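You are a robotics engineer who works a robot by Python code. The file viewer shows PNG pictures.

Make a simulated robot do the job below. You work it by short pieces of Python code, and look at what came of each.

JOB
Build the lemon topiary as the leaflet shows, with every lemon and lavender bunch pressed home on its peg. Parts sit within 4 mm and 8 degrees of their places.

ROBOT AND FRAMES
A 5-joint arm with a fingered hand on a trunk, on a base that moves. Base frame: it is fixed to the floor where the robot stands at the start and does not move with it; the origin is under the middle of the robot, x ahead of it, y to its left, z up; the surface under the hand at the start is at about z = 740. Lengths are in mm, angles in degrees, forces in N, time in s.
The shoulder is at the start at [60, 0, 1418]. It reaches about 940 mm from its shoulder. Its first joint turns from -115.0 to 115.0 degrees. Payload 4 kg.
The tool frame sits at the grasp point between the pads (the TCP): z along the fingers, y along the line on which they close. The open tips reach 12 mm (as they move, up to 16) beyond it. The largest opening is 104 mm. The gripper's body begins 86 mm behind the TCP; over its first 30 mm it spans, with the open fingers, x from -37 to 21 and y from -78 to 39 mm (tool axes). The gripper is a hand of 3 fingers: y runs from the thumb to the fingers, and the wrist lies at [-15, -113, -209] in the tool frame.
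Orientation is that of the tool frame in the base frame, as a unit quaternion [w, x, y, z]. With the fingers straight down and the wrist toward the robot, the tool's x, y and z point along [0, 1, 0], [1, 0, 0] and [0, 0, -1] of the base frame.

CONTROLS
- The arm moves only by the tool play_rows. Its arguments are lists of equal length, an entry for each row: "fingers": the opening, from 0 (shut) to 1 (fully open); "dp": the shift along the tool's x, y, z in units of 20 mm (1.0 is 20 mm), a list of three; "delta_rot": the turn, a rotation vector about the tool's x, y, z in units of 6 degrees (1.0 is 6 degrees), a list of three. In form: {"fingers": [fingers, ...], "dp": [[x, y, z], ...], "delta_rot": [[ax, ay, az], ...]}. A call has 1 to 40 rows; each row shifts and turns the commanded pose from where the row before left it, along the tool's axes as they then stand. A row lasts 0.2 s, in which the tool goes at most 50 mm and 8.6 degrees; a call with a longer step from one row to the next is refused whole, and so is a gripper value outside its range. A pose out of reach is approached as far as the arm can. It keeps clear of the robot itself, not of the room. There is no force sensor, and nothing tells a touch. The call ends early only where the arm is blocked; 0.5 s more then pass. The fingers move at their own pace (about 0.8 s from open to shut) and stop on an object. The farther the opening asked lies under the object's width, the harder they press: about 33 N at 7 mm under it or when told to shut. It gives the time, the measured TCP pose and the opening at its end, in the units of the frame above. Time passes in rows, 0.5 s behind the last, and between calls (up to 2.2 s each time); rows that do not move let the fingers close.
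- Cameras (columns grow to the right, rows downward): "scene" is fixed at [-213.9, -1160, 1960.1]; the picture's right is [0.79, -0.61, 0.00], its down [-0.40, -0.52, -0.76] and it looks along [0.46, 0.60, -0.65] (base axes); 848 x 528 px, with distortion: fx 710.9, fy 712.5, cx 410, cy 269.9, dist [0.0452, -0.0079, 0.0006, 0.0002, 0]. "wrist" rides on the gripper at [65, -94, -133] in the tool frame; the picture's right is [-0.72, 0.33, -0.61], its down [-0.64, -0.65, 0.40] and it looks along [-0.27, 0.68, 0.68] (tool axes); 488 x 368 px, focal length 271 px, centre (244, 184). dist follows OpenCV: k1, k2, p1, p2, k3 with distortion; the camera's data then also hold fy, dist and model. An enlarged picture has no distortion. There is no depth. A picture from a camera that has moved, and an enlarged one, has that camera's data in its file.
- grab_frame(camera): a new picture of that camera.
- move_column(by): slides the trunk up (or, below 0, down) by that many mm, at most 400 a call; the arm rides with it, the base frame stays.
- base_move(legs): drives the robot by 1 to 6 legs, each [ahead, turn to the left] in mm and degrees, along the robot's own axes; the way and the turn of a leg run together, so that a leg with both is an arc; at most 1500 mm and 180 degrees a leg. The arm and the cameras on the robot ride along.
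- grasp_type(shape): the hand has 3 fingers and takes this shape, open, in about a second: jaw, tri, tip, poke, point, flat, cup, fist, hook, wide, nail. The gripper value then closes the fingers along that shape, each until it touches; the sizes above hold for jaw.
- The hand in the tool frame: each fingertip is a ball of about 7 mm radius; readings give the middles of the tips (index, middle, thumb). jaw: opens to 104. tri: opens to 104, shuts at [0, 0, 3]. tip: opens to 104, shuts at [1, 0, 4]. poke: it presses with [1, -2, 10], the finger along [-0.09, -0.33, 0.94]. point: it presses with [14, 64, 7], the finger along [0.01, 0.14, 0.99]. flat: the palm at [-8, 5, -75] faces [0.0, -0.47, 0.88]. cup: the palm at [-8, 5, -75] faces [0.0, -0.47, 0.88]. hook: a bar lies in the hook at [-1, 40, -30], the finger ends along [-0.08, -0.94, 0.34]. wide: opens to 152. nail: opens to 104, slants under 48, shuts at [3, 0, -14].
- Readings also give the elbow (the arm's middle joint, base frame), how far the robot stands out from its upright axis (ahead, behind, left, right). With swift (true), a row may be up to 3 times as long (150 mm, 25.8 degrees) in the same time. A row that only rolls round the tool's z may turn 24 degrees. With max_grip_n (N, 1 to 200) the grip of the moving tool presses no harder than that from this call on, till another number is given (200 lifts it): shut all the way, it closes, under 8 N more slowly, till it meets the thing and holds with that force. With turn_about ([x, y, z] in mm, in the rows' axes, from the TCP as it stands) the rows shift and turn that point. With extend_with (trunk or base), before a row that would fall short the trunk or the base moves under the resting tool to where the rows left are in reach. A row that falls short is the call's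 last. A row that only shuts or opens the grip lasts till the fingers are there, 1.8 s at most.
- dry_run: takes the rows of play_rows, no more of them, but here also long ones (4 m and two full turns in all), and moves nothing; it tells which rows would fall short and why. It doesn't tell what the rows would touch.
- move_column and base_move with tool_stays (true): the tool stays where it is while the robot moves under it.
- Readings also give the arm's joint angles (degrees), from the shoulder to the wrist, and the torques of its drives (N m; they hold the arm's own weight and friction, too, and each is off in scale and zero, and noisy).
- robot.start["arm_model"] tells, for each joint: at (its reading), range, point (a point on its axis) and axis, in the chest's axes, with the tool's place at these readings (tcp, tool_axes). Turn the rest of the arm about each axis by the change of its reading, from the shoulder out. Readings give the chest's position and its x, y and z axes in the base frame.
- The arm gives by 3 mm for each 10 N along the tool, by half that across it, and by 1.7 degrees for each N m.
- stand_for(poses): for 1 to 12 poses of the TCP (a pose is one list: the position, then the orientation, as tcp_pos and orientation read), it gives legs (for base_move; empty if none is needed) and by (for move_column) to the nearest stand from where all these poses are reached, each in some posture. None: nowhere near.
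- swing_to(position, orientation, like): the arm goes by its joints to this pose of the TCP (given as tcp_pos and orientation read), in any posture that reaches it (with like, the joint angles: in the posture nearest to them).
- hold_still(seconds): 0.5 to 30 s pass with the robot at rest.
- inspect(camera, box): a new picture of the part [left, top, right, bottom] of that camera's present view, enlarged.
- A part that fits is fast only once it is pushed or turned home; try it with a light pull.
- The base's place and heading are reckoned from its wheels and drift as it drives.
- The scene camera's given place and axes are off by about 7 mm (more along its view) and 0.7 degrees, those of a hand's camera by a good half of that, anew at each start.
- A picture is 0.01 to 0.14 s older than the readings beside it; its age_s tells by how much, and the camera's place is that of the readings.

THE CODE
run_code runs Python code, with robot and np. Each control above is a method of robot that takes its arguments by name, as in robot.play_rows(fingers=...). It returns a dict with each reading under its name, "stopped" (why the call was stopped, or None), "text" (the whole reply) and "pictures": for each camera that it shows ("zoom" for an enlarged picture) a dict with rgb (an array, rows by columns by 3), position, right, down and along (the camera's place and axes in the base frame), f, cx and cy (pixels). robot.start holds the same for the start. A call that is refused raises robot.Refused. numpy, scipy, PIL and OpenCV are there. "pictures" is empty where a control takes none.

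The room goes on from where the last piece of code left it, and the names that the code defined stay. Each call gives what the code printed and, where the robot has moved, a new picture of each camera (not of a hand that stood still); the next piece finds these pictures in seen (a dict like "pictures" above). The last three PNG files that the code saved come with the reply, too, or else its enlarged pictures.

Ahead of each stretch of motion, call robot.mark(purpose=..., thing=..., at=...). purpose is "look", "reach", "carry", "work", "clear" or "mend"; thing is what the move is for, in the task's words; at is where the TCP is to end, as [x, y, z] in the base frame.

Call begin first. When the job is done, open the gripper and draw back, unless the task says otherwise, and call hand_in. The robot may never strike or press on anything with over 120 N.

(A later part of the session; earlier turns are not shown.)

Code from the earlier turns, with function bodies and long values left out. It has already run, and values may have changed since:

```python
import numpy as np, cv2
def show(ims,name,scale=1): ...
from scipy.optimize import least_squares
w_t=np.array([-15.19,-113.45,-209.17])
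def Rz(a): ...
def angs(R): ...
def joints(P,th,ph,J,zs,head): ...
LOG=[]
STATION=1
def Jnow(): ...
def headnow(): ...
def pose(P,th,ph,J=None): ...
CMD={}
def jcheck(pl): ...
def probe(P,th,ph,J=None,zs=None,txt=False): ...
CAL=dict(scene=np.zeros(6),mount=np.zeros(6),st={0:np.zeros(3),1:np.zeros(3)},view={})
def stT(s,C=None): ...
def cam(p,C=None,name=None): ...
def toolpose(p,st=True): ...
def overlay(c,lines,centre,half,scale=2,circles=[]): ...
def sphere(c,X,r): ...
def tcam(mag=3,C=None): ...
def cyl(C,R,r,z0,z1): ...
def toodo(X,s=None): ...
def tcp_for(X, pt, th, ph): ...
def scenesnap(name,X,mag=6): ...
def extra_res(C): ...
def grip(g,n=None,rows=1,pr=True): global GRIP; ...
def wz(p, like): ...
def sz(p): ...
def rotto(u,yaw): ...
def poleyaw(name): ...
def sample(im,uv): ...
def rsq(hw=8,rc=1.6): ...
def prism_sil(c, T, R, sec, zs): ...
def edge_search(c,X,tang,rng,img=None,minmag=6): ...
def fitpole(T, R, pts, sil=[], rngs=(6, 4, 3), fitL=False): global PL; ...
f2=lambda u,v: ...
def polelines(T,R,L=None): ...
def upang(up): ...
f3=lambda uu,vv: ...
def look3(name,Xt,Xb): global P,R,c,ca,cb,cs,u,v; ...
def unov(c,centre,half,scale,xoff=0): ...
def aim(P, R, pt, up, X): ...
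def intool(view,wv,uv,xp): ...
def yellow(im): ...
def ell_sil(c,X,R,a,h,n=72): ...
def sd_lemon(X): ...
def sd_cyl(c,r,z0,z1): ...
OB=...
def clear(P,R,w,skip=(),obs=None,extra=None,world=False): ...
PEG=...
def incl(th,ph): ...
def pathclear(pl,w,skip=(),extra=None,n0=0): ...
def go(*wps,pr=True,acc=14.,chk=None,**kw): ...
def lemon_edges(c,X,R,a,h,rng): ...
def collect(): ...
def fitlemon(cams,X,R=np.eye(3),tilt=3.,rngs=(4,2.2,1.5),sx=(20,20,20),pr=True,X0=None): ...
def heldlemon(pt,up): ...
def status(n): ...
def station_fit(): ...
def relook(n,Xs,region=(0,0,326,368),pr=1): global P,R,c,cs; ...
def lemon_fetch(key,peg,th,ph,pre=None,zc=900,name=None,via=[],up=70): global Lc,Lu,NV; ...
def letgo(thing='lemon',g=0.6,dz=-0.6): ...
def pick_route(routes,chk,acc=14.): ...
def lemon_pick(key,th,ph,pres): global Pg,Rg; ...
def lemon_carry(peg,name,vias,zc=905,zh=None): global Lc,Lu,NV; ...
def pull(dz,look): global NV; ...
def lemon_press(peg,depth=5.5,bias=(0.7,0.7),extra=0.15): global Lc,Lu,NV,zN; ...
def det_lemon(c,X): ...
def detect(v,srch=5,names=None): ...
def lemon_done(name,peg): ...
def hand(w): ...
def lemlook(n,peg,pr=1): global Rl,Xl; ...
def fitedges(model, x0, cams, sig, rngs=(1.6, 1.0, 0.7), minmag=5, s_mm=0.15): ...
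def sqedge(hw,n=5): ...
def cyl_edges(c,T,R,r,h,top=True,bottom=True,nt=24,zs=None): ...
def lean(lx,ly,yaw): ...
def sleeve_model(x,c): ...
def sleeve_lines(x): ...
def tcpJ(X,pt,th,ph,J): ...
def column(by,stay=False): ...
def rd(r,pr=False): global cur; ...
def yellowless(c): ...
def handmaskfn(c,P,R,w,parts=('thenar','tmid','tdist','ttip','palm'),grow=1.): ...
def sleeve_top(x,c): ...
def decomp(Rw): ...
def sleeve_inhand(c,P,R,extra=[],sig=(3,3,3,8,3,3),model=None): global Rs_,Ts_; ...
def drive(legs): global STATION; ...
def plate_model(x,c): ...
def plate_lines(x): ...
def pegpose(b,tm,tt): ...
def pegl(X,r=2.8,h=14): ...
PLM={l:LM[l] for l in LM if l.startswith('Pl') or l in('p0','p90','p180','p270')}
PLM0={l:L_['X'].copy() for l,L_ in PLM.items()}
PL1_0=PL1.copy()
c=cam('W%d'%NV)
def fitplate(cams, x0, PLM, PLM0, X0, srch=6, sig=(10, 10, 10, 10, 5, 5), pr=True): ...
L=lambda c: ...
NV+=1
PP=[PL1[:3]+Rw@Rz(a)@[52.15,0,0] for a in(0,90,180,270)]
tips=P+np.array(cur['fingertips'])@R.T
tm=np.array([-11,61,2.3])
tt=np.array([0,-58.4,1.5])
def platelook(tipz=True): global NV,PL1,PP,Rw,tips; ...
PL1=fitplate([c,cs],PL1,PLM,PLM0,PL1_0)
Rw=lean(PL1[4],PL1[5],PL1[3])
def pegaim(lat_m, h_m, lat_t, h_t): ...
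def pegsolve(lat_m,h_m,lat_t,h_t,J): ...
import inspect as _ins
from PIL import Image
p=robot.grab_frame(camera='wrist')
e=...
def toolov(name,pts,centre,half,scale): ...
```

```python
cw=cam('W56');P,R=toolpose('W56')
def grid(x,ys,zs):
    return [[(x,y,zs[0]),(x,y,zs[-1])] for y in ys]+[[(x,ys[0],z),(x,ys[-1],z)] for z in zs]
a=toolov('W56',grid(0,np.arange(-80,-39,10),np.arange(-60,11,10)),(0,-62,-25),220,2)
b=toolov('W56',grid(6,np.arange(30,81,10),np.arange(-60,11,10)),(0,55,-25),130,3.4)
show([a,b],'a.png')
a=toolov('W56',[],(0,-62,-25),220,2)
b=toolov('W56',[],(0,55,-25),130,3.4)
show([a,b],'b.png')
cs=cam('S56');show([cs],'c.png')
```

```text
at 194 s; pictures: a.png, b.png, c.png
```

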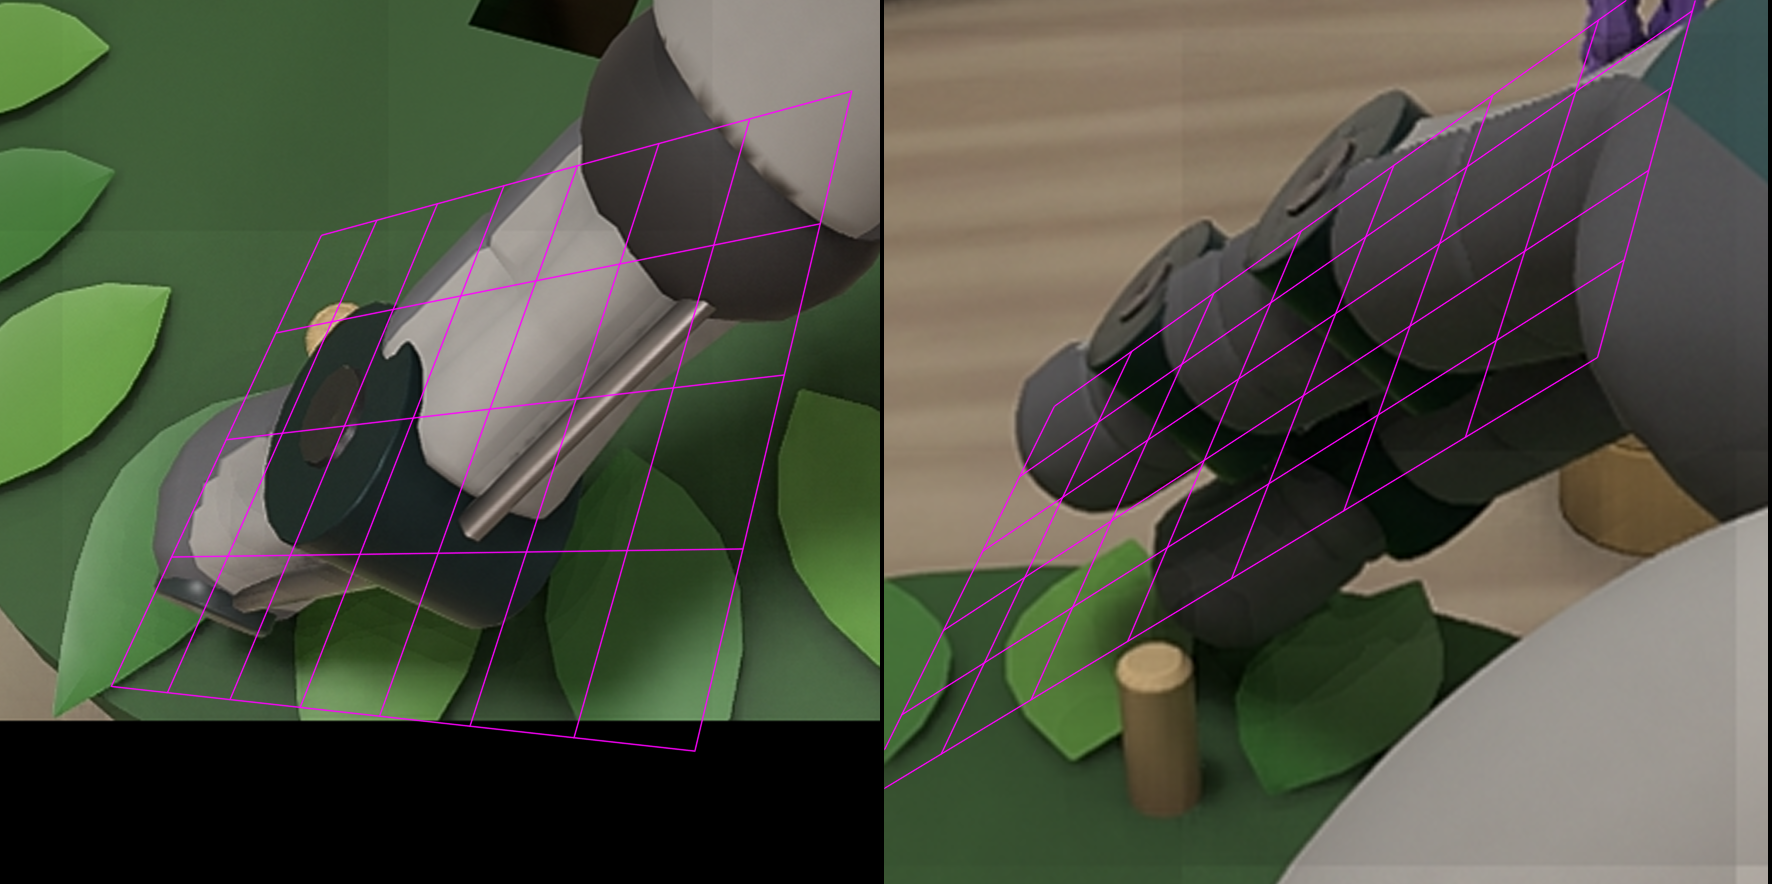

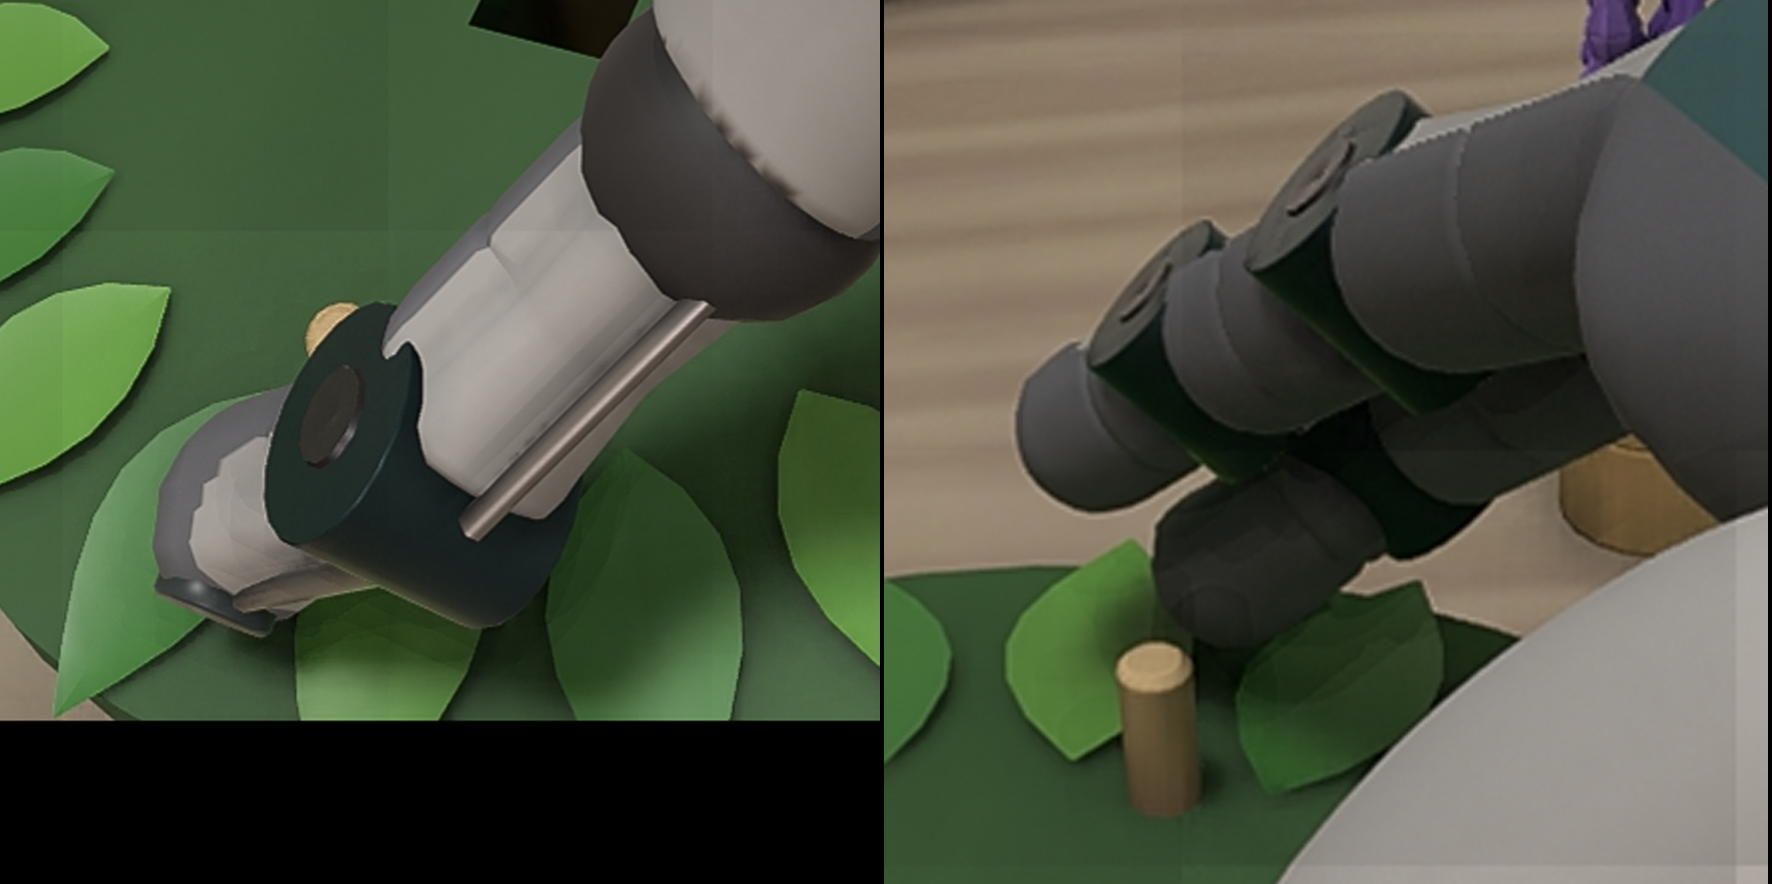

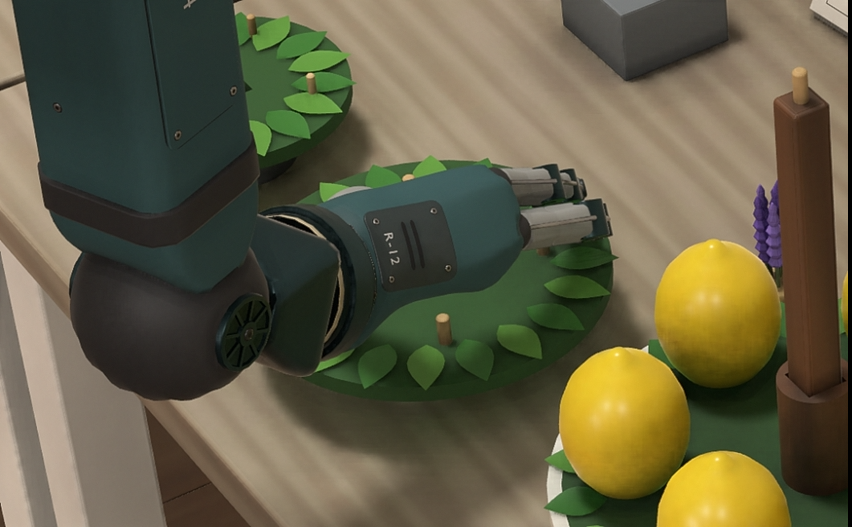

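```python
for l in LOG:
    if l['t']>150: print(round(l['t'],1),l['grip_width'],l['fingertips'],np.round(l['tcp_pos'],1),[l['joint torques'][k] for k in (1,3,5,6)])
print({k:np.round(v,1) for k,v in PEG.items()} if 'PEG' in globals() else '')
print(robot.start['arm_model'])
```

```text
150.4 27.3 [[5.9, 18.8, 4.4], [-11.7, 20.6, 3.9], [-0.2, -21.1, 2.8]] [ 895.8 -271.   999.2] [-24.88, -7.67, -0.94, 0.04]
154.3 26.7 [[4.4, 19.0, 4.2], [-12.1, 19.8, 3.4], [-0.2, -21.1, 2.8]] [ 510.   -31.5 1039.8] [-16.49, -0.89, -0.94, 0.05]
156.4 26.7 [[4.4, 19.0, 4.2], [-12.1, 19.8, 3.4], [-0.2, -21.1, 2.8]] [ 510.6  -30.5 1013.5] [-16.69, -1.11, -0.83, 0.04]
159.0 26.6 [[4.1, 18.2, 3.8], [-11.5, 20.4, 3.4], [0.1, -21.2, 3.7]] [513.5 -29.1 856.5] [-17.16, -0.79, -0.87, 0.08]
160.0 26.6 [[4.1, 18.2, 3.8], [-11.5, 20.4, 3.4], [0.2, -20.9, 3.5]] [512.  -31.5 849. ] [-13.67, -0.25, -0.06, -0.04]
161.0 36.0 [[7.0, 24.8, 3.6], [-11.0, 23.6, 3.2], [1.0, -27.2, 3.2]] [508.1 -30.6 846.1] [-16.9, -1.27, -1.04, 0.04]
163.4 37.5 [[6.2, 25.9, 3.8], [-10.8, 25.3, 3.9], [1.0, -27.2, 3.2]] [ 500.1   27.3 1046.1] [-16.85, -1.52, -0.9, 0.1]
164.3 146.4 [[5.8, 79.4, -12.2], [-10.9, 77.9, -10.2], [-1.4, -82.4, -12.3]] [ 499.9   27.4 1046.2] [-16.56, -1.48, -0.84, 0.04]
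165.9 151.5 [[6.1, 81.3, -13.5], [-10.3, 83.0, -14.7], [-0.8, -84.0, -15.0]] [ 431.2  132.1 1047.2] [-16.82, -1.46, -0.83, 0.02]
168.4 123.5 [[6.6, 68.1, -3.4], [-11.0, 69.2, -2.3], [0.0, -69.2, -3.8]] [466.3 217.3 807.8] [-18.6, -2.78, -0.89, 0.02]
169.5 119.7 [[6.0, 61.4, -0.6], [-10.6, 64.3, -0.3], [-0.6, -58.8, 0.3]] [467.4 216.9 792.3] [-18.91, -3.43, -1.02, 0.03]
170.0 115.5 [[5.9, 59.2, 1.0], [-11.5, 63.4, 1.1], [1.0, -58.1, 1.5]] [467.  216.6 792.5] [-19.36, -3.85, -1.03, 0.1]
171.1 121.1 [[6.3, 65.5, -0.5], [-11.7, 67.1, -1.4], [0.4, -66.7, -2.5]] [467.9 216.9 792.3] [-17.97, -3.19, -0.86, 0.04]
171.8 121.9 [[6.8, 67.3, -2.0], [-11.7, 67.1, -1.4], [-0.3, -68.1, -2.7]] [468.  216.3 790. ] [-18.01, -3.5, -0.85, 0.06]
173.5 97.7 [[5.8, 51.6, 4.6], [-10.5, 61.0, 2.5], [-0.2, -58.4, 1.5]] [469.1 216.4 790.9] [-16.3, -3.22, -0.31, 0.08]
175.0 123.3 [[5.3, 66.5, -1.7], [-10.9, 67.6, -1.7], [1.2, -68.5, -2.5]] [469.5 217.7 789.5] [-18.23, -3.19, -0.86, 0.07]
176.1 122.6 [[5.3, 66.5, -1.7], [-10.9, 67.6, -1.7], [-0.1, -68.4, -3.9]] [469.7 219.  789.6] [-18.11, -3.55, -0.93, 0.05]
177.8 95.7 [[5.2, 56.2, 2.5], [-9.8, 60.9, 2.3], [1.0, -60.4, 0.4]] [468.3 217.6 790.8] [-14.97, -2.64, 0.01, -0.01]
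178.3 98.3 [[5.5, 58.3, 3.2], [-9.8, 60.9, 2.3], [0.2, -60.4, 0.9]] [468.6 217.7 790.8] [-15.34, -2.36, 0.06, 0.03]
179.4 97.5 [[5.8, 55.1, 4.0], [-10.7, 55.8, 3.8], [-0.6, -57.1, 1.3]] [468.  217.6 799. ] [-18.08, -3.54, -0.78, 0.09]
180.5 126.3 [[6.6, 71.0, -3.8], [-11.0, 69.8, -3.1], [0.0, -69.6, -3.6]] [469.  219.1 821.4] [-18.64, -2.89, -0.9, 0.09]
181.6 126.3 [[6.6, 71.0, -3.8], [-11.0, 69.8, -3.1], [0.0, -69.6, -3.6]] [427.4 279.7 821.2] [-18.75, -2.84, -0.84, 0.09]
183.3 126.3 [[6.6, 71.0, -3.8], [-11.0, 69.8, -3.1], [0.0, -69.6, -3.6]] [470.1 220.6 799.7] [-18.41, -2.97, -0.92, 0.05]
184.2 126.3 [[6.6, 71.0, -3.8], [-11.0, 69.8, -3.1], [0.0, -69.6, -3.6]] [469.8 219.2 792.6] [-18.52, -2.98, -0.78, 0.02]
185.7 91.0 [[6.7, 38.1, 5.1], [-10.9, 60.6, 3.3], [0.2, -57.4, 1.9]] [467.4 216.9 791.4] [-17.84, -3.77, -0.74, 0.09]
186.7 91.9 [[6.7, 38.1, 5.1], [-10.9, 60.6, 3.3], [-1.0, -55.4, 3.6]] [467.8 217.5 792.2] [-18.38, -3.64, -0.63, 0.16]
188.4 121.7 [[5.8, 66.3, -1.8], [-10.6, 68.2, -0.8], [0.5, -68.0, -3.0]] [470.7 217.  792.7] [-17.92, -3.3, -0.85, 0.06]
194.3 121.9 [[5.8, 66.3, -1.8], [-10.6, 68.2, -0.8], [-0.2, -67.9, -2.9]] [465.7 219.2 794.6] [-16.73, -3.09, -1.02, 0.0]
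{28: array([580.2,   3.5, 808.7]), 88: array([513.9,  44.9, 808.7]), 148: array([444.9,   8.1, 808.7]), 208: array([442.1, -70. , 808.7]), 268: array([ 508.5, -111.3,  808.7]), 328: array([577.5, -74.6, 808.7])}
{'at': [-2.16, 96.54, 0.0, 133.39, 0.0, -115.17, 3.12], 'range': [[-112.0, 112.0], [-18.0, 155.0], [0.0, 0.0], [2.0, 147.0], [0.0, 0.0], [-115.0, 115.0], [-172.0, 172.0]], 'point': [[60.0, -0.1, -99.9], [60.0, -0.1, 0.1], [161.0, 3.7, -11.5], [392.6, 12.5, -75.7], [329.9, 10.1, -177.4], [145.5, 3.1, -332.6], [209.0, 5.5, -361.9]], 'axis': [[0.0, 0.0001, -1.0], [-0.0378, 0.9993, 0.0001], [0.0, 0.0, 0.0], [-0.0378, 0.9993, 0.0001], [0.0, 0.0, 0.0], [-0.0378, 0.9993, 0.0001], [0.9074, 0.0343, -0.4188]], 'slides': [False, False, False, False, False, False, False], 'tcp': [344.0, 27.7, -462.4], 'tool_axes': [[-0.0149, 0.9987, 0.0495], [0.8815, -0.0103, 0.4721], [0.4719, 0.0507, -0.8802]]}
at 194 s; pictures: none, as the robot has not moved
```

```python
e=np.array(cur['chest axes'][0][:2]);J0=Jnow();d0=-33
ti=np.array([2.5,22.5,4.]);tt=np.array([0,-22.7,3.])
def Epose(Xc,yaw,J,ti,tt,ri=43.9,hi=8.5,rt=87.5,ht=-4.5,li=0,lt=0,x0=(35,30)):
    Xi=np.array(Xc)+Rz(yaw)@[-ri,li,hi];Xt=np.array(Xc)+Rz(yaw)@[-rt,lt,ht]
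    def f(x):
        Pq,Rq_=pose(x[:3],x[3],x[4],J);return np.r_[Pq+Rq_@ti-Xi,Pq+Rq_@tt-Xt]
    x=least_squares(f,np.r_[Xi/2+Xt/2,x0]).x;Rq_=pose(x[:3],x[3],x[4],J)[1]
    return x,Rq_
Rs,ts=stT(STATION);print(CAL['st'][STATION],J0,e)
for d in(-80,-100,-125,-150,-180,-220,-260):
    J=J0+e*(d-d0);x,Rq_=Epose(toodo(PL1[:3]),PL1[3],J,ti,tt);ps=angs(Rq_)[0]
    pt=Rq_.T@(toodo(PL1[:3])-x[:3]);out=None
    for dq in range(-100,400,2):
        Jq=J0+e*(dq-d0);Pq,Rq2=tcpJ(toodo([511.1,-33.2,890]),pt,x[3],x[4],Jq)
        if angs(Rq2)[0]>=ps+19.6: out=dq;break
    print(d,x,'beta',round(np.degrees(np.arcsin(Rq_[2,0])),1),'psi',round(ps,1),'place d',out,'rad',np.linalg.norm((Pq+Rq2@w_t)[:2]-Jq).round(),np.linalg.norm((x[:3]+Rq_@w_t)[:2]-J).round(),'wrist z',(Rq_@w_t)[2].round())
    print('   ',joints(x[:3],x[3],x[4],J,cur['chest position'][2],headnow()),joints(Pq,x[3],x[4],Jq,cur['chest position'][2],headnow()),joints(Pq+[0,0,175],x[3],x[4],Jq,cur['chest position'][2],headnow()))
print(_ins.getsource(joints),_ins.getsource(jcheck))
```

```text
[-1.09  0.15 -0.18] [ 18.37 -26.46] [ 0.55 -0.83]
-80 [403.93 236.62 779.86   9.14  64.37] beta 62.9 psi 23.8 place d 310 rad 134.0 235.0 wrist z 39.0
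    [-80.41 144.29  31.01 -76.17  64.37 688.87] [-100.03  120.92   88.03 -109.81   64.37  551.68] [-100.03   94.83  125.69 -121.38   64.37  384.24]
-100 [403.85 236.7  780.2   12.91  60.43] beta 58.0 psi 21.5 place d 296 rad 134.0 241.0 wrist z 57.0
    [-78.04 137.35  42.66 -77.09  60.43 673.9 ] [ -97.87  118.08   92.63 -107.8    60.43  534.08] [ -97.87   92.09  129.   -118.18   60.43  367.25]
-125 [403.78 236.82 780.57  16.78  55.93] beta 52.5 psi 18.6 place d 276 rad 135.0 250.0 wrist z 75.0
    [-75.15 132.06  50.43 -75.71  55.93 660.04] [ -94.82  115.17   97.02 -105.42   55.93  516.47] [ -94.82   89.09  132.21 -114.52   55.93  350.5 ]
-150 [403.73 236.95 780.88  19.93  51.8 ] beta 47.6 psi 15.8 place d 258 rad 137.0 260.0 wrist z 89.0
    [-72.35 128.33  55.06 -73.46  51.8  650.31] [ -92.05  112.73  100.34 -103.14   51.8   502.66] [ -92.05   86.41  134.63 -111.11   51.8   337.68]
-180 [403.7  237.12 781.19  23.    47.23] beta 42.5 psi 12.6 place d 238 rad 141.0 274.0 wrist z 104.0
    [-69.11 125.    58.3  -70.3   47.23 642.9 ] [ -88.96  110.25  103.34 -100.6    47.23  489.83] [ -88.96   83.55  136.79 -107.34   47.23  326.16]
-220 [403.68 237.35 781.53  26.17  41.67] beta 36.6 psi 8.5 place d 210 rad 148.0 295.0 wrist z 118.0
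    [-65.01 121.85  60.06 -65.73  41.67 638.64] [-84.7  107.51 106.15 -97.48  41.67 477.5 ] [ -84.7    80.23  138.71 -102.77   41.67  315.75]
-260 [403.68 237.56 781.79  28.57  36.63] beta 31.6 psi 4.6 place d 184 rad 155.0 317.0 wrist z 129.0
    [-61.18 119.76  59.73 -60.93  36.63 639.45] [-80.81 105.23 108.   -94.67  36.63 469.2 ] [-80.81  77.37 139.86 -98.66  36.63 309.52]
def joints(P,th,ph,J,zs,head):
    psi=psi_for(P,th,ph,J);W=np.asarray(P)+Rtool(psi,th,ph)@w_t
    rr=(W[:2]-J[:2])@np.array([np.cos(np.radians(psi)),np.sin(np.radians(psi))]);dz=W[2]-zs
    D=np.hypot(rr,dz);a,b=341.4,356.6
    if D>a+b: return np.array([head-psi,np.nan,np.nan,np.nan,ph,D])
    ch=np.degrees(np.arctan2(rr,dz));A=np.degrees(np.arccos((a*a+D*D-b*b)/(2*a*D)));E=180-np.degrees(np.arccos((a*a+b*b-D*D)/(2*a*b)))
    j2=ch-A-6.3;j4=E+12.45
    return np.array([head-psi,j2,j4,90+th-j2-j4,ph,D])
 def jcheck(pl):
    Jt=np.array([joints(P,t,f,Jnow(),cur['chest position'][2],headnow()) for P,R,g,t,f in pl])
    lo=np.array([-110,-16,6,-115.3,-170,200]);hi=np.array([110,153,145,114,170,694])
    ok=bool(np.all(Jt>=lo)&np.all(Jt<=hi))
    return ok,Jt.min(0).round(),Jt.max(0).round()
at 194 s; pictures: none, as the robot has not moved
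```

```python
J=Jnow()
for yaw in(28,31,34,37,40):
    x,Rq_=Epose(toodo(PL1[:3]),yaw,J,ti,tt,x0=(36,0));pt=Rq_.T@(toodo(PL1[:3])-x[:3])
    Pq,Rq2=tcpJ(toodo([511.1,-33.2,890]),pt,x[3],x[4],J)
    print(yaw,x,'beta',round(np.degrees(np.arcsin(Rq_[2,0])),1),'yaw at place',round(yaw+angs(Rq2)[0]-angs(Rq_)[0],1),Pq,probe(Pq+[0,0,170],x[3],x[4]))
robot.mark(purpose='reach',thing='big plate',at=[434,150,838])
go(dict(d=[0,-3,32],b=20,v=25),dict(P=[434,150,838],th=36.5,ph=0),chk=dict(w=122,min=-2))
r=rd(robot.grasp_type(shape='tip'));GRIP=1.0;print(cur['fingertips'],cur['grip_width'],cur['t'])
```

```text
28 [408.17 183.36 782.93  35.17   1.81] beta 1.5 yaw at place -1.1 [445.6  -31.76 895.33] True
31 [409.83 180.52 782.99  34.99  -2.  ] beta -1.6 yaw at place 1.9 [445.67 -35.05 895.39] True
34 [411.63 177.76 783.05  34.63  -5.8 ] beta -4.8 yaw at place 4.9 [445.9  -38.33 895.45] True
37 [413.56 175.1  783.09  34.1   -9.61] beta -7.9 yaw at place 7.9 [446.3  -41.58 895.49] True
40 [415.61 172.55 783.12  33.38 -13.43] beta -11.2 yaw at place 10.9 [446.85 -44.81 895.52] True
clear [(12.2, 'plate1', 'mtip', 0), (49.0, 'tray', 'wrist', 0), (50.2, 'table', 'mtip', 0)] of 40
t 196.8 rows 11 P [433.75 149.49 839.82] err [-0.25 -0.51  1.82] ang [21.05 36.53 -0.13] aerr [-0.02  0.03 -0.13] grip 121.9 tq [-1.14, -16.68, -1.92, -0.81, 0.15] 
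[[0.5, 59.1, 1.9], [-9.1, -2.4, -45.7], [0.0, -59.9, 2.1]] 99.1 197.7
at 198 s; pictures: scene, wrist
```

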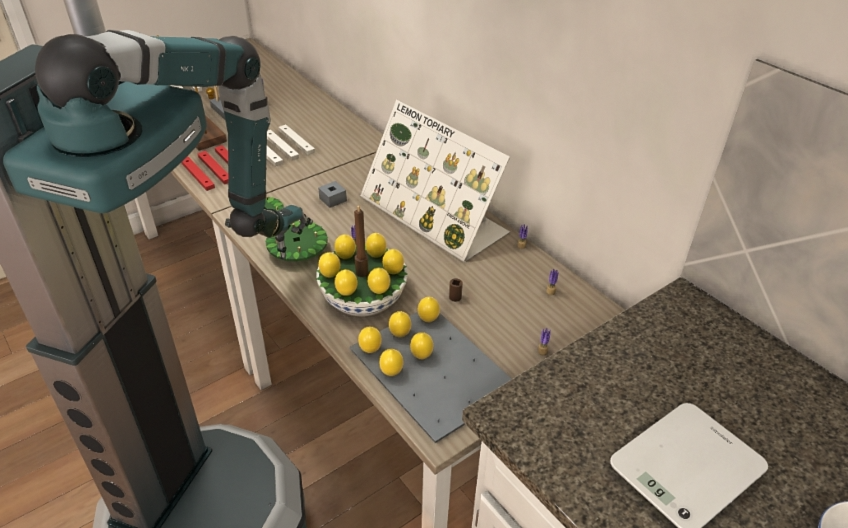

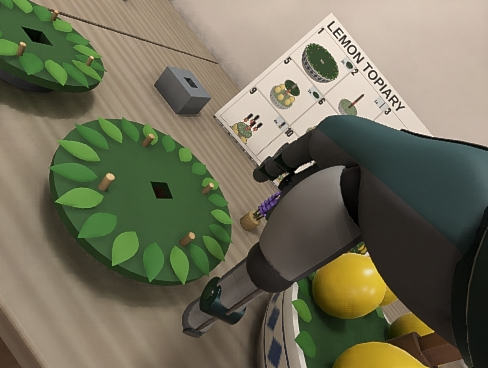

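```python
def platelook(pr=True):
    global PL1,Rw,PP,tips,NV
    NV+=1;relook(NV,PL1[:3],region=(0,0,488,368))
    PL1=fitplate([c,cs],PL1,PLM,PLM0,PL1_0);Rw=lean(PL1[4],PL1[5],PL1[3]);PP=[PL1[:3]+Rw@Rz(a)@[52.15,0,0] for a in(0,90,180,270)]
    tips=P+np.array(cur['fingertips'])@R.T;L_=(tips-PL1[:3])@Rw
    print('tips in plate',L_[[0,2]].round(1),'tool',cur['fingertips'])
platelook()
ln=plate_lines(PL1)+sum([pegl(p) for p in PP],[])
show([overlay(c,ln,PL1[:3],300,1.4),overlay(cs,ln,PL1[:3],220,1.9)],'a.png')
```

```text
W57 18 marks; view [-0.5   0.14 -0.44  0.04 -0.01  0.02] hand-cmd [0.16 0.66 0.83]
plate [466.17 215.04 777.66 -21.65   0.01  -0.08] sd [0.16 0.09 0.15 0.08 0.11 0.12] [22, 12] res 0.39
tips in plate [[  35.4  -33.9   76.2]
 [ -48.2 -111.5   42.3]] tool [[0.5, 59.1, 1.9], [-9.1, -2.4, -45.7], [0.0, -59.9, 2.1]]
at 198 s; pictures: t.png, a.png
```

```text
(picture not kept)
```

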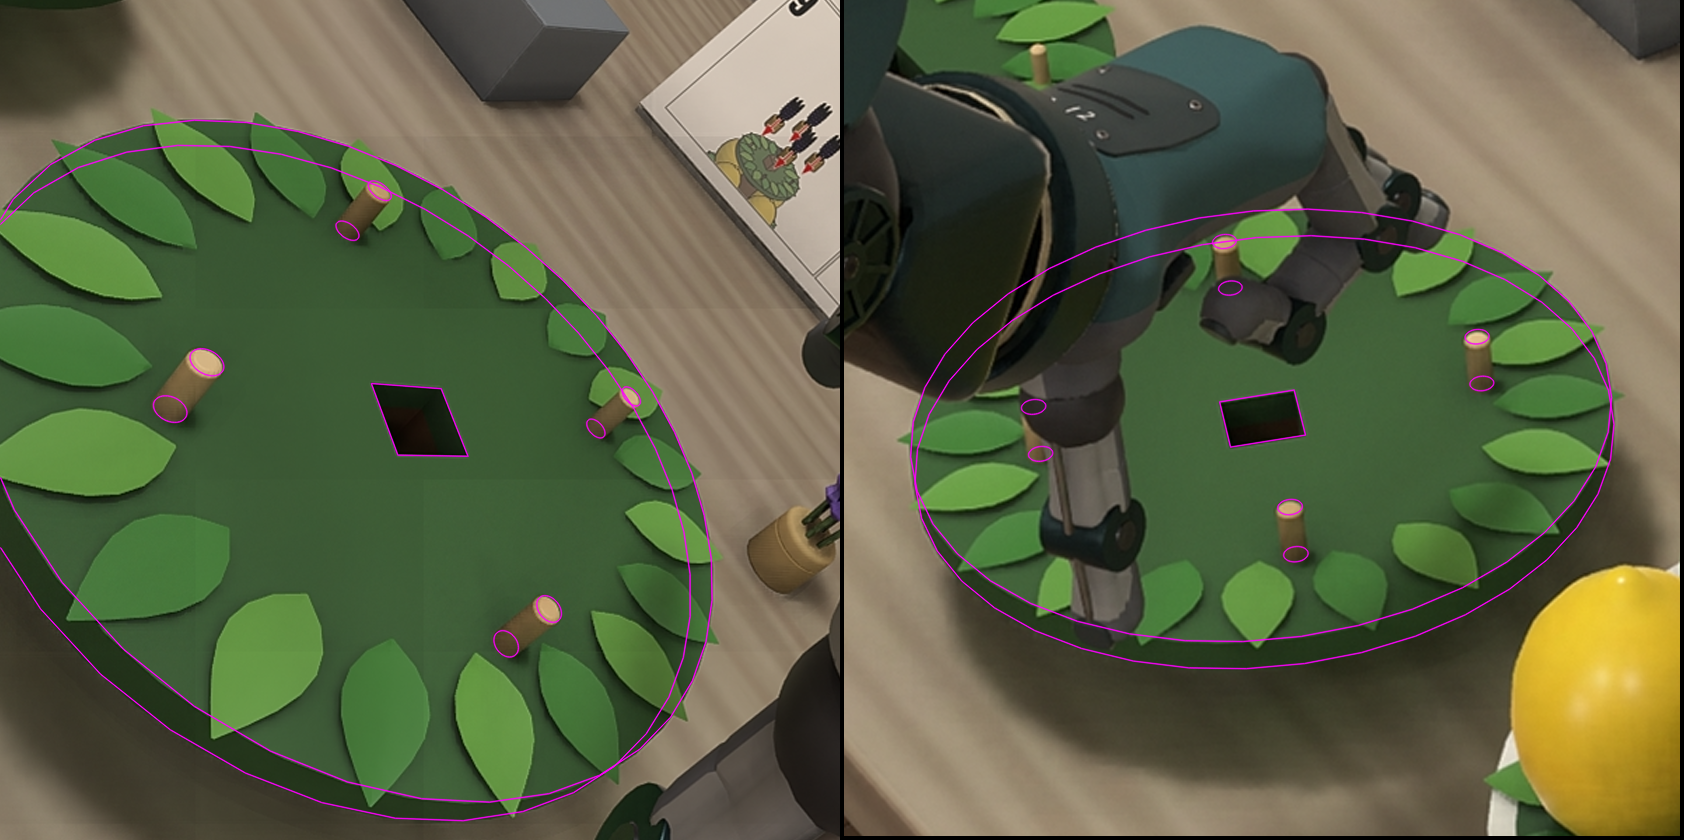

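```python
TH,PH=35.2,2.5
def idx(a,back,h,r=52.15,ti_=np.array([.7,29,4.])):
    X=PL1[:3]+Rz(a)@[r,back,h];Pq,Rq_=tcp_for(X,ti_,TH,PH);Xt=stT(STATION)[0]@(Pq+Rq_@[0,-29,3])+stT(STATION)[1]-PL1[:3]
    return Pq-np.array([.1,.6,.6]),(round(np.hypot(*Xt[:2]),1),round(Xt[2],1))
a0=270+PL1[3];a1=208
w=[dict(P=idx(a0,15,30)[0],th=TH,ph=PH,g=.42,b=10,v=22),dict(P=idx(a0,14,10.5)[0],b=4,v=10)]+[dict(P=idx(a,9.6,10.5)[0],b=3,v=6) for a in np.linspace(a0,a1,7)]
print([idx(a,9.6,10.5)[1] for a in np.linspace(a0,a1,7)],idx(a0,14,10.5),idx(a0,15,30))
robot.mark(purpose='work',thing='big plate',at=w[-1]['P'].round().tolist())
go(*w,chk=dict(w=44,skip=('plate1',)),max_grip_n=8)
PL1[3]=a1-270
platelook()
ln=plate_lines(PL1)+sum([pegl(p) for p in PP],[])
show([overlay(c,ln,PL1[:3],340,1.25),overlay(cs,ln,PL1[:3],220,1.9)],'a.png')
```

```text
[(np.float64(94.6), np.float64(-6.3)), (np.float64(97.8), np.float64(-6.3)), (np.float64(100.5), np.float64(-6.3)), (np.float64(103.0), np.float64(-6.3)), (np.float64(105.0), np.float64(-6.3)), (np.float64(106.5), np.float64(-6.3)), (np.float64(107.7), np.float64(-6.3))] (array([433.67, 151.88, 782.5 ]), (np.float64(93.0), np.float64(-6.3))) (array([434.58, 151.56, 802.  ]), (np.float64(92.7), np.float64(13.2)))
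clear [(22.0, 'table', 'ttip', 6), (49.0, 'tray', 'wrist', 0), (67.0, 'bowl', 'mmid', 5)] of 14
t 200.4 rows 12 P [397.68 169.89 783.08] err [-1.4  -0.71  0.58] ang [25.07 35.14  2.43] aerr [-0.06 -0.06 -0.07] grip 43.6 tq [-1.27, -15.77, -1.46, -0.94, 0.11] 
W58 14 marks; view [ 0.16 -0.6  -0.08  0.02 -0.   -0.07] hand-cmd [-0.92 -1.69  0.27]
plate [464.57 212.87 777.83 -59.56   0.33  -0.35] sd [0.25 0.14 0.18 0.1  0.11 0.14] [13, 10] res 0.41
tips in plate [[   8.   -52.9   10. ]
 [   1.3 -107.9   -7.2]] tool [[0.5, 28.3, 3.7], [-9.0, -4.3, -47.3], [-0.1, -29.7, 3.0]]
at 200 s; pictures: scene, wrist, t.png, a.png
```

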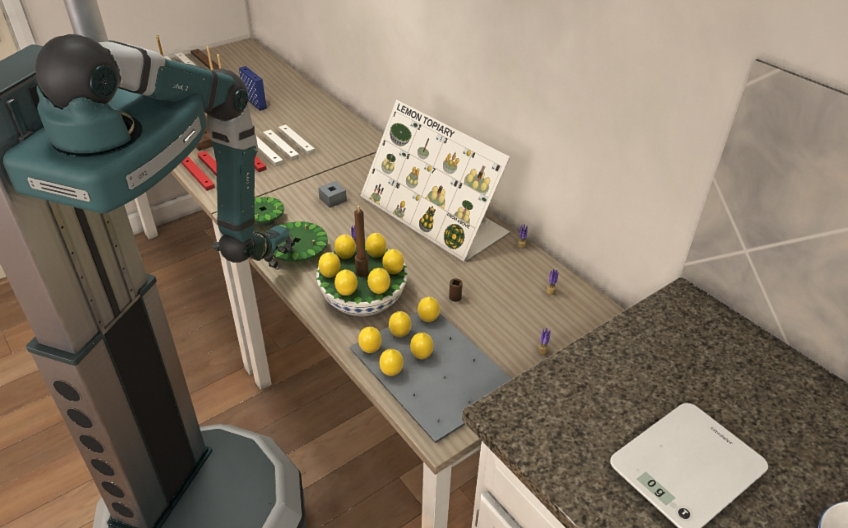

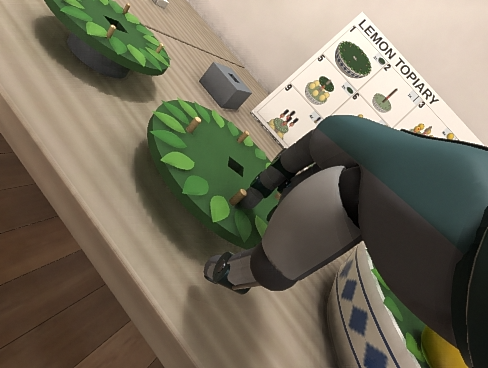

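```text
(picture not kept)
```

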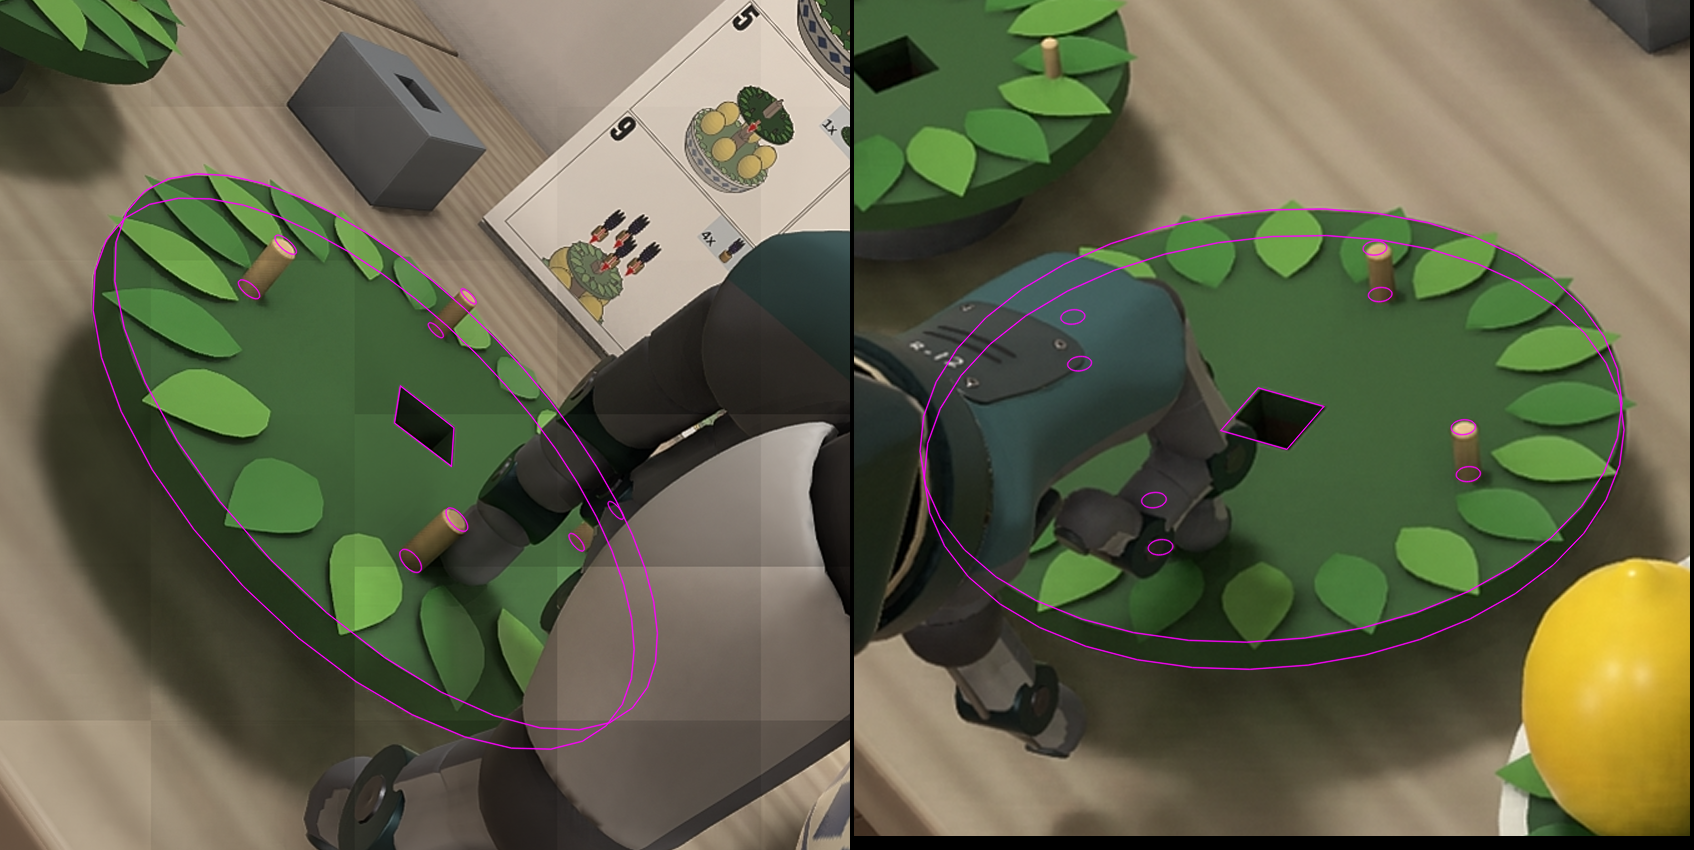

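```python
def Eaim(ri,li,hi,yaw=None,Xc=None,ti_=None):
    # index tip to radius ri, sideways li (to the right), height hi by the near peg
    yaw=PL1[3]+90 if yaw is None else yaw;Xc=PL1[:3] if Xc is None else Xc
    ti_=np.array([.5,28.6,3.7]) if ti_ is None else ti_
    return aim(P,R,ti_,None,Xc+Rz(yaw)@[-ri,-li,hi])['P']
y1=27.2;Xc=PL1[:3]+[-.1,.2,0]
w=[dict(P=Eaim(52.9,8.0,10,y1,Xc),b=.5,v=4),dict(P=Eaim(48,11.5,10,y1,Xc),b=3,v=7),dict(P=Eaim(40,7,9.5,y1,Xc),b=3,v=7),dict(P=Eaim(39.5,-0.3,9,y1,Xc),v=6)]
print([x['P']-CMD['P'] for x in w])
robot.mark(purpose='work',thing='big plate',at=w[0]['P'].round().tolist())
go(w[0])
robot.mark(purpose='reach',thing='big plate',at=w[-1]['P'].round().tolist())
go(*w[1:])
PL1[3]=y1-90
platelook()
ln=plate_lines(PL1)+sum([pegl(p) for p in PP],[])
show([overlay(c,ln,PP[3],250,1.7),overlay(cs,ln,PL1[:3],220,1.9)],'a.png')
```

```text
[array([-2.17,  2.39, -0.16]), array([ 3.71,  1.72, -0.16]), array([ 8.86,  9.13, -0.66]), array([ 6.14, 15.44, -1.16])]
t 200.9 rows 1 P [397.41 172.62 783.19] err [ 0.51 -0.37  0.86] ang [25.48 35.15  2.4 ] aerr [-0.07 -0.05 -0.1 ] grip 43.5 tq [-1.32, -15.67, -1.94, -0.83, 0.12] 
t 202.0 rows 4 P [406.23 186.57 781.89] err [1.02 0.53 0.56] ang [26.53 35.25  2.5 ] aerr [-0.06  0.05 -0.  ] grip 43.4 tq [-0.91, -15.64, -2.15, -0.81, 0.06] 
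W59 14 marks; view [-0.16 -0.22  0.04  0.06 -0.02 -0.03] hand-cmd [0.69 0.05 0.81]
plate [464.84 212.97 777.91 -63.78   0.22  -0.28] sd [0.2  0.14 0.17 0.11 0.12 0.16] [12, 10] res 0.52
tips in plate [[ -0.8 -37.9   9.3]
 [ -2.  -93.3  -7.8]] tool [[0.5, 28.3, 3.7], [-9.0, -4.3, -47.3], [-0.1, -29.7, 3.0]]
at 202 s; pictures: scene, wrist, t.png, a.png
```

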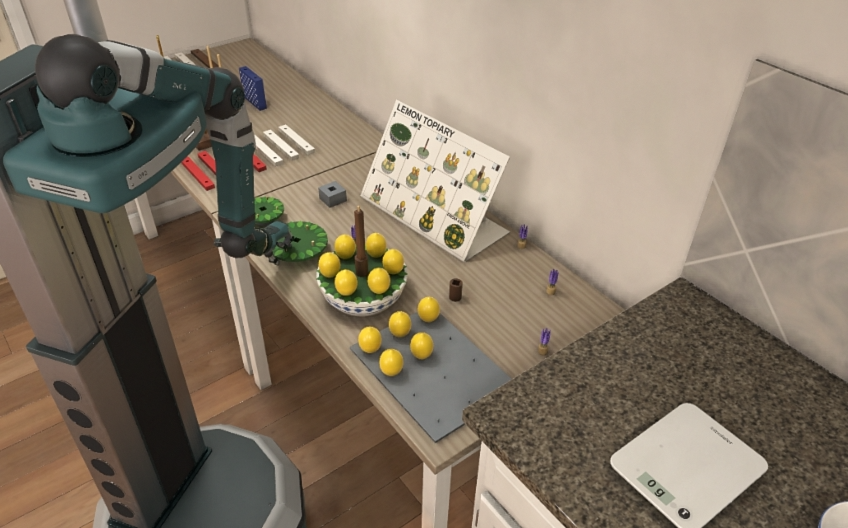

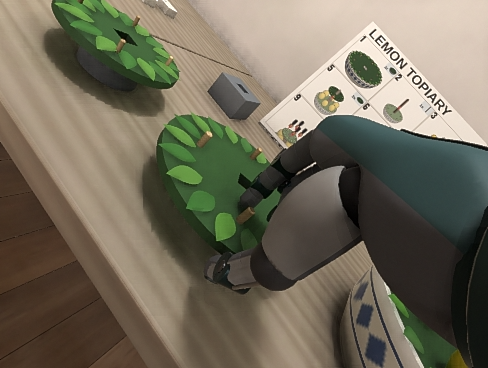

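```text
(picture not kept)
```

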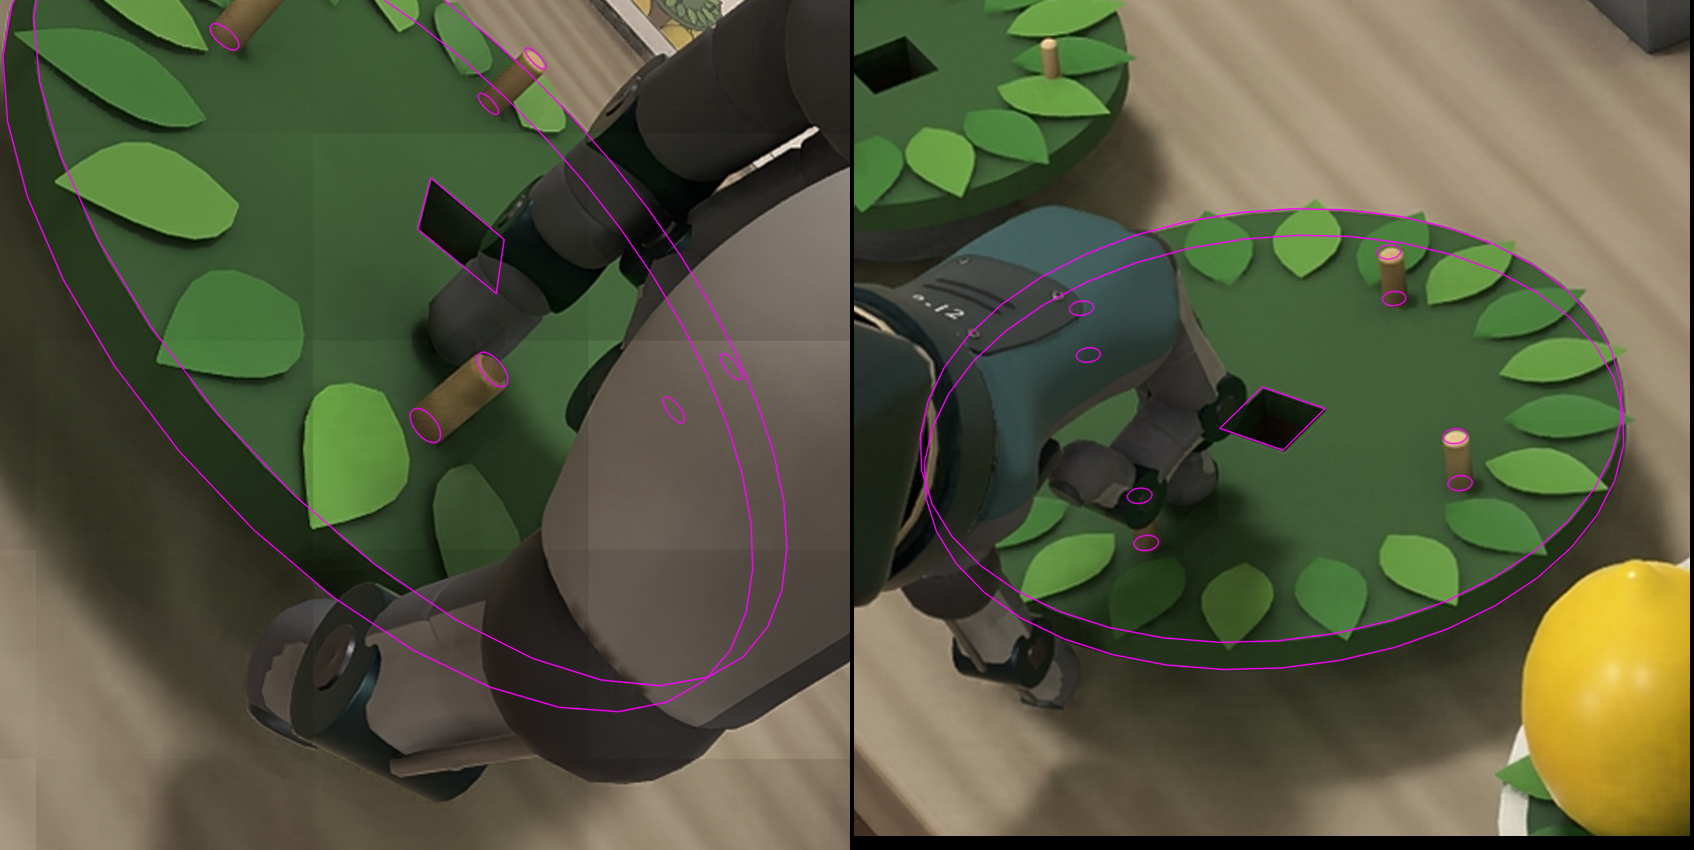

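```python
ti_=np.array([.5,28.6,3.7]);Xi=P+R@ti_;Xt=P+R@np.array([0,-29.5,3])
show([overlay(c,[sphere(c,Xi,7)]+pegl(PP[3]),Xi,80,5),overlay(cs,[sphere(cs,Xi,7),sphere(cs,Xt,7)]+pegl(PP[3]),Xi/2+Xt/2,100,4)],'a.png')
c8=cam('W58');P8,R8=toolpose('W58');cs8=cam('S58');Xi8=P8+R8@ti_;pp=np.array([464.57,212.87,777.83])+Rz(-59.56+270)@[52.15,0,0]
show([overlay(c8,[sphere(c8,Xi8,7)]+pegl(pp),Xi8,80,5),overlay(cs8,[sphere(cs8,Xi8,7),sphere(cs8,P8+R8@np.array([0,-29.5,3]),7)]+pegl(pp),P8,100,4)],'b.png')
```

```text
at 202 s; pictures: a.png, b.png
```

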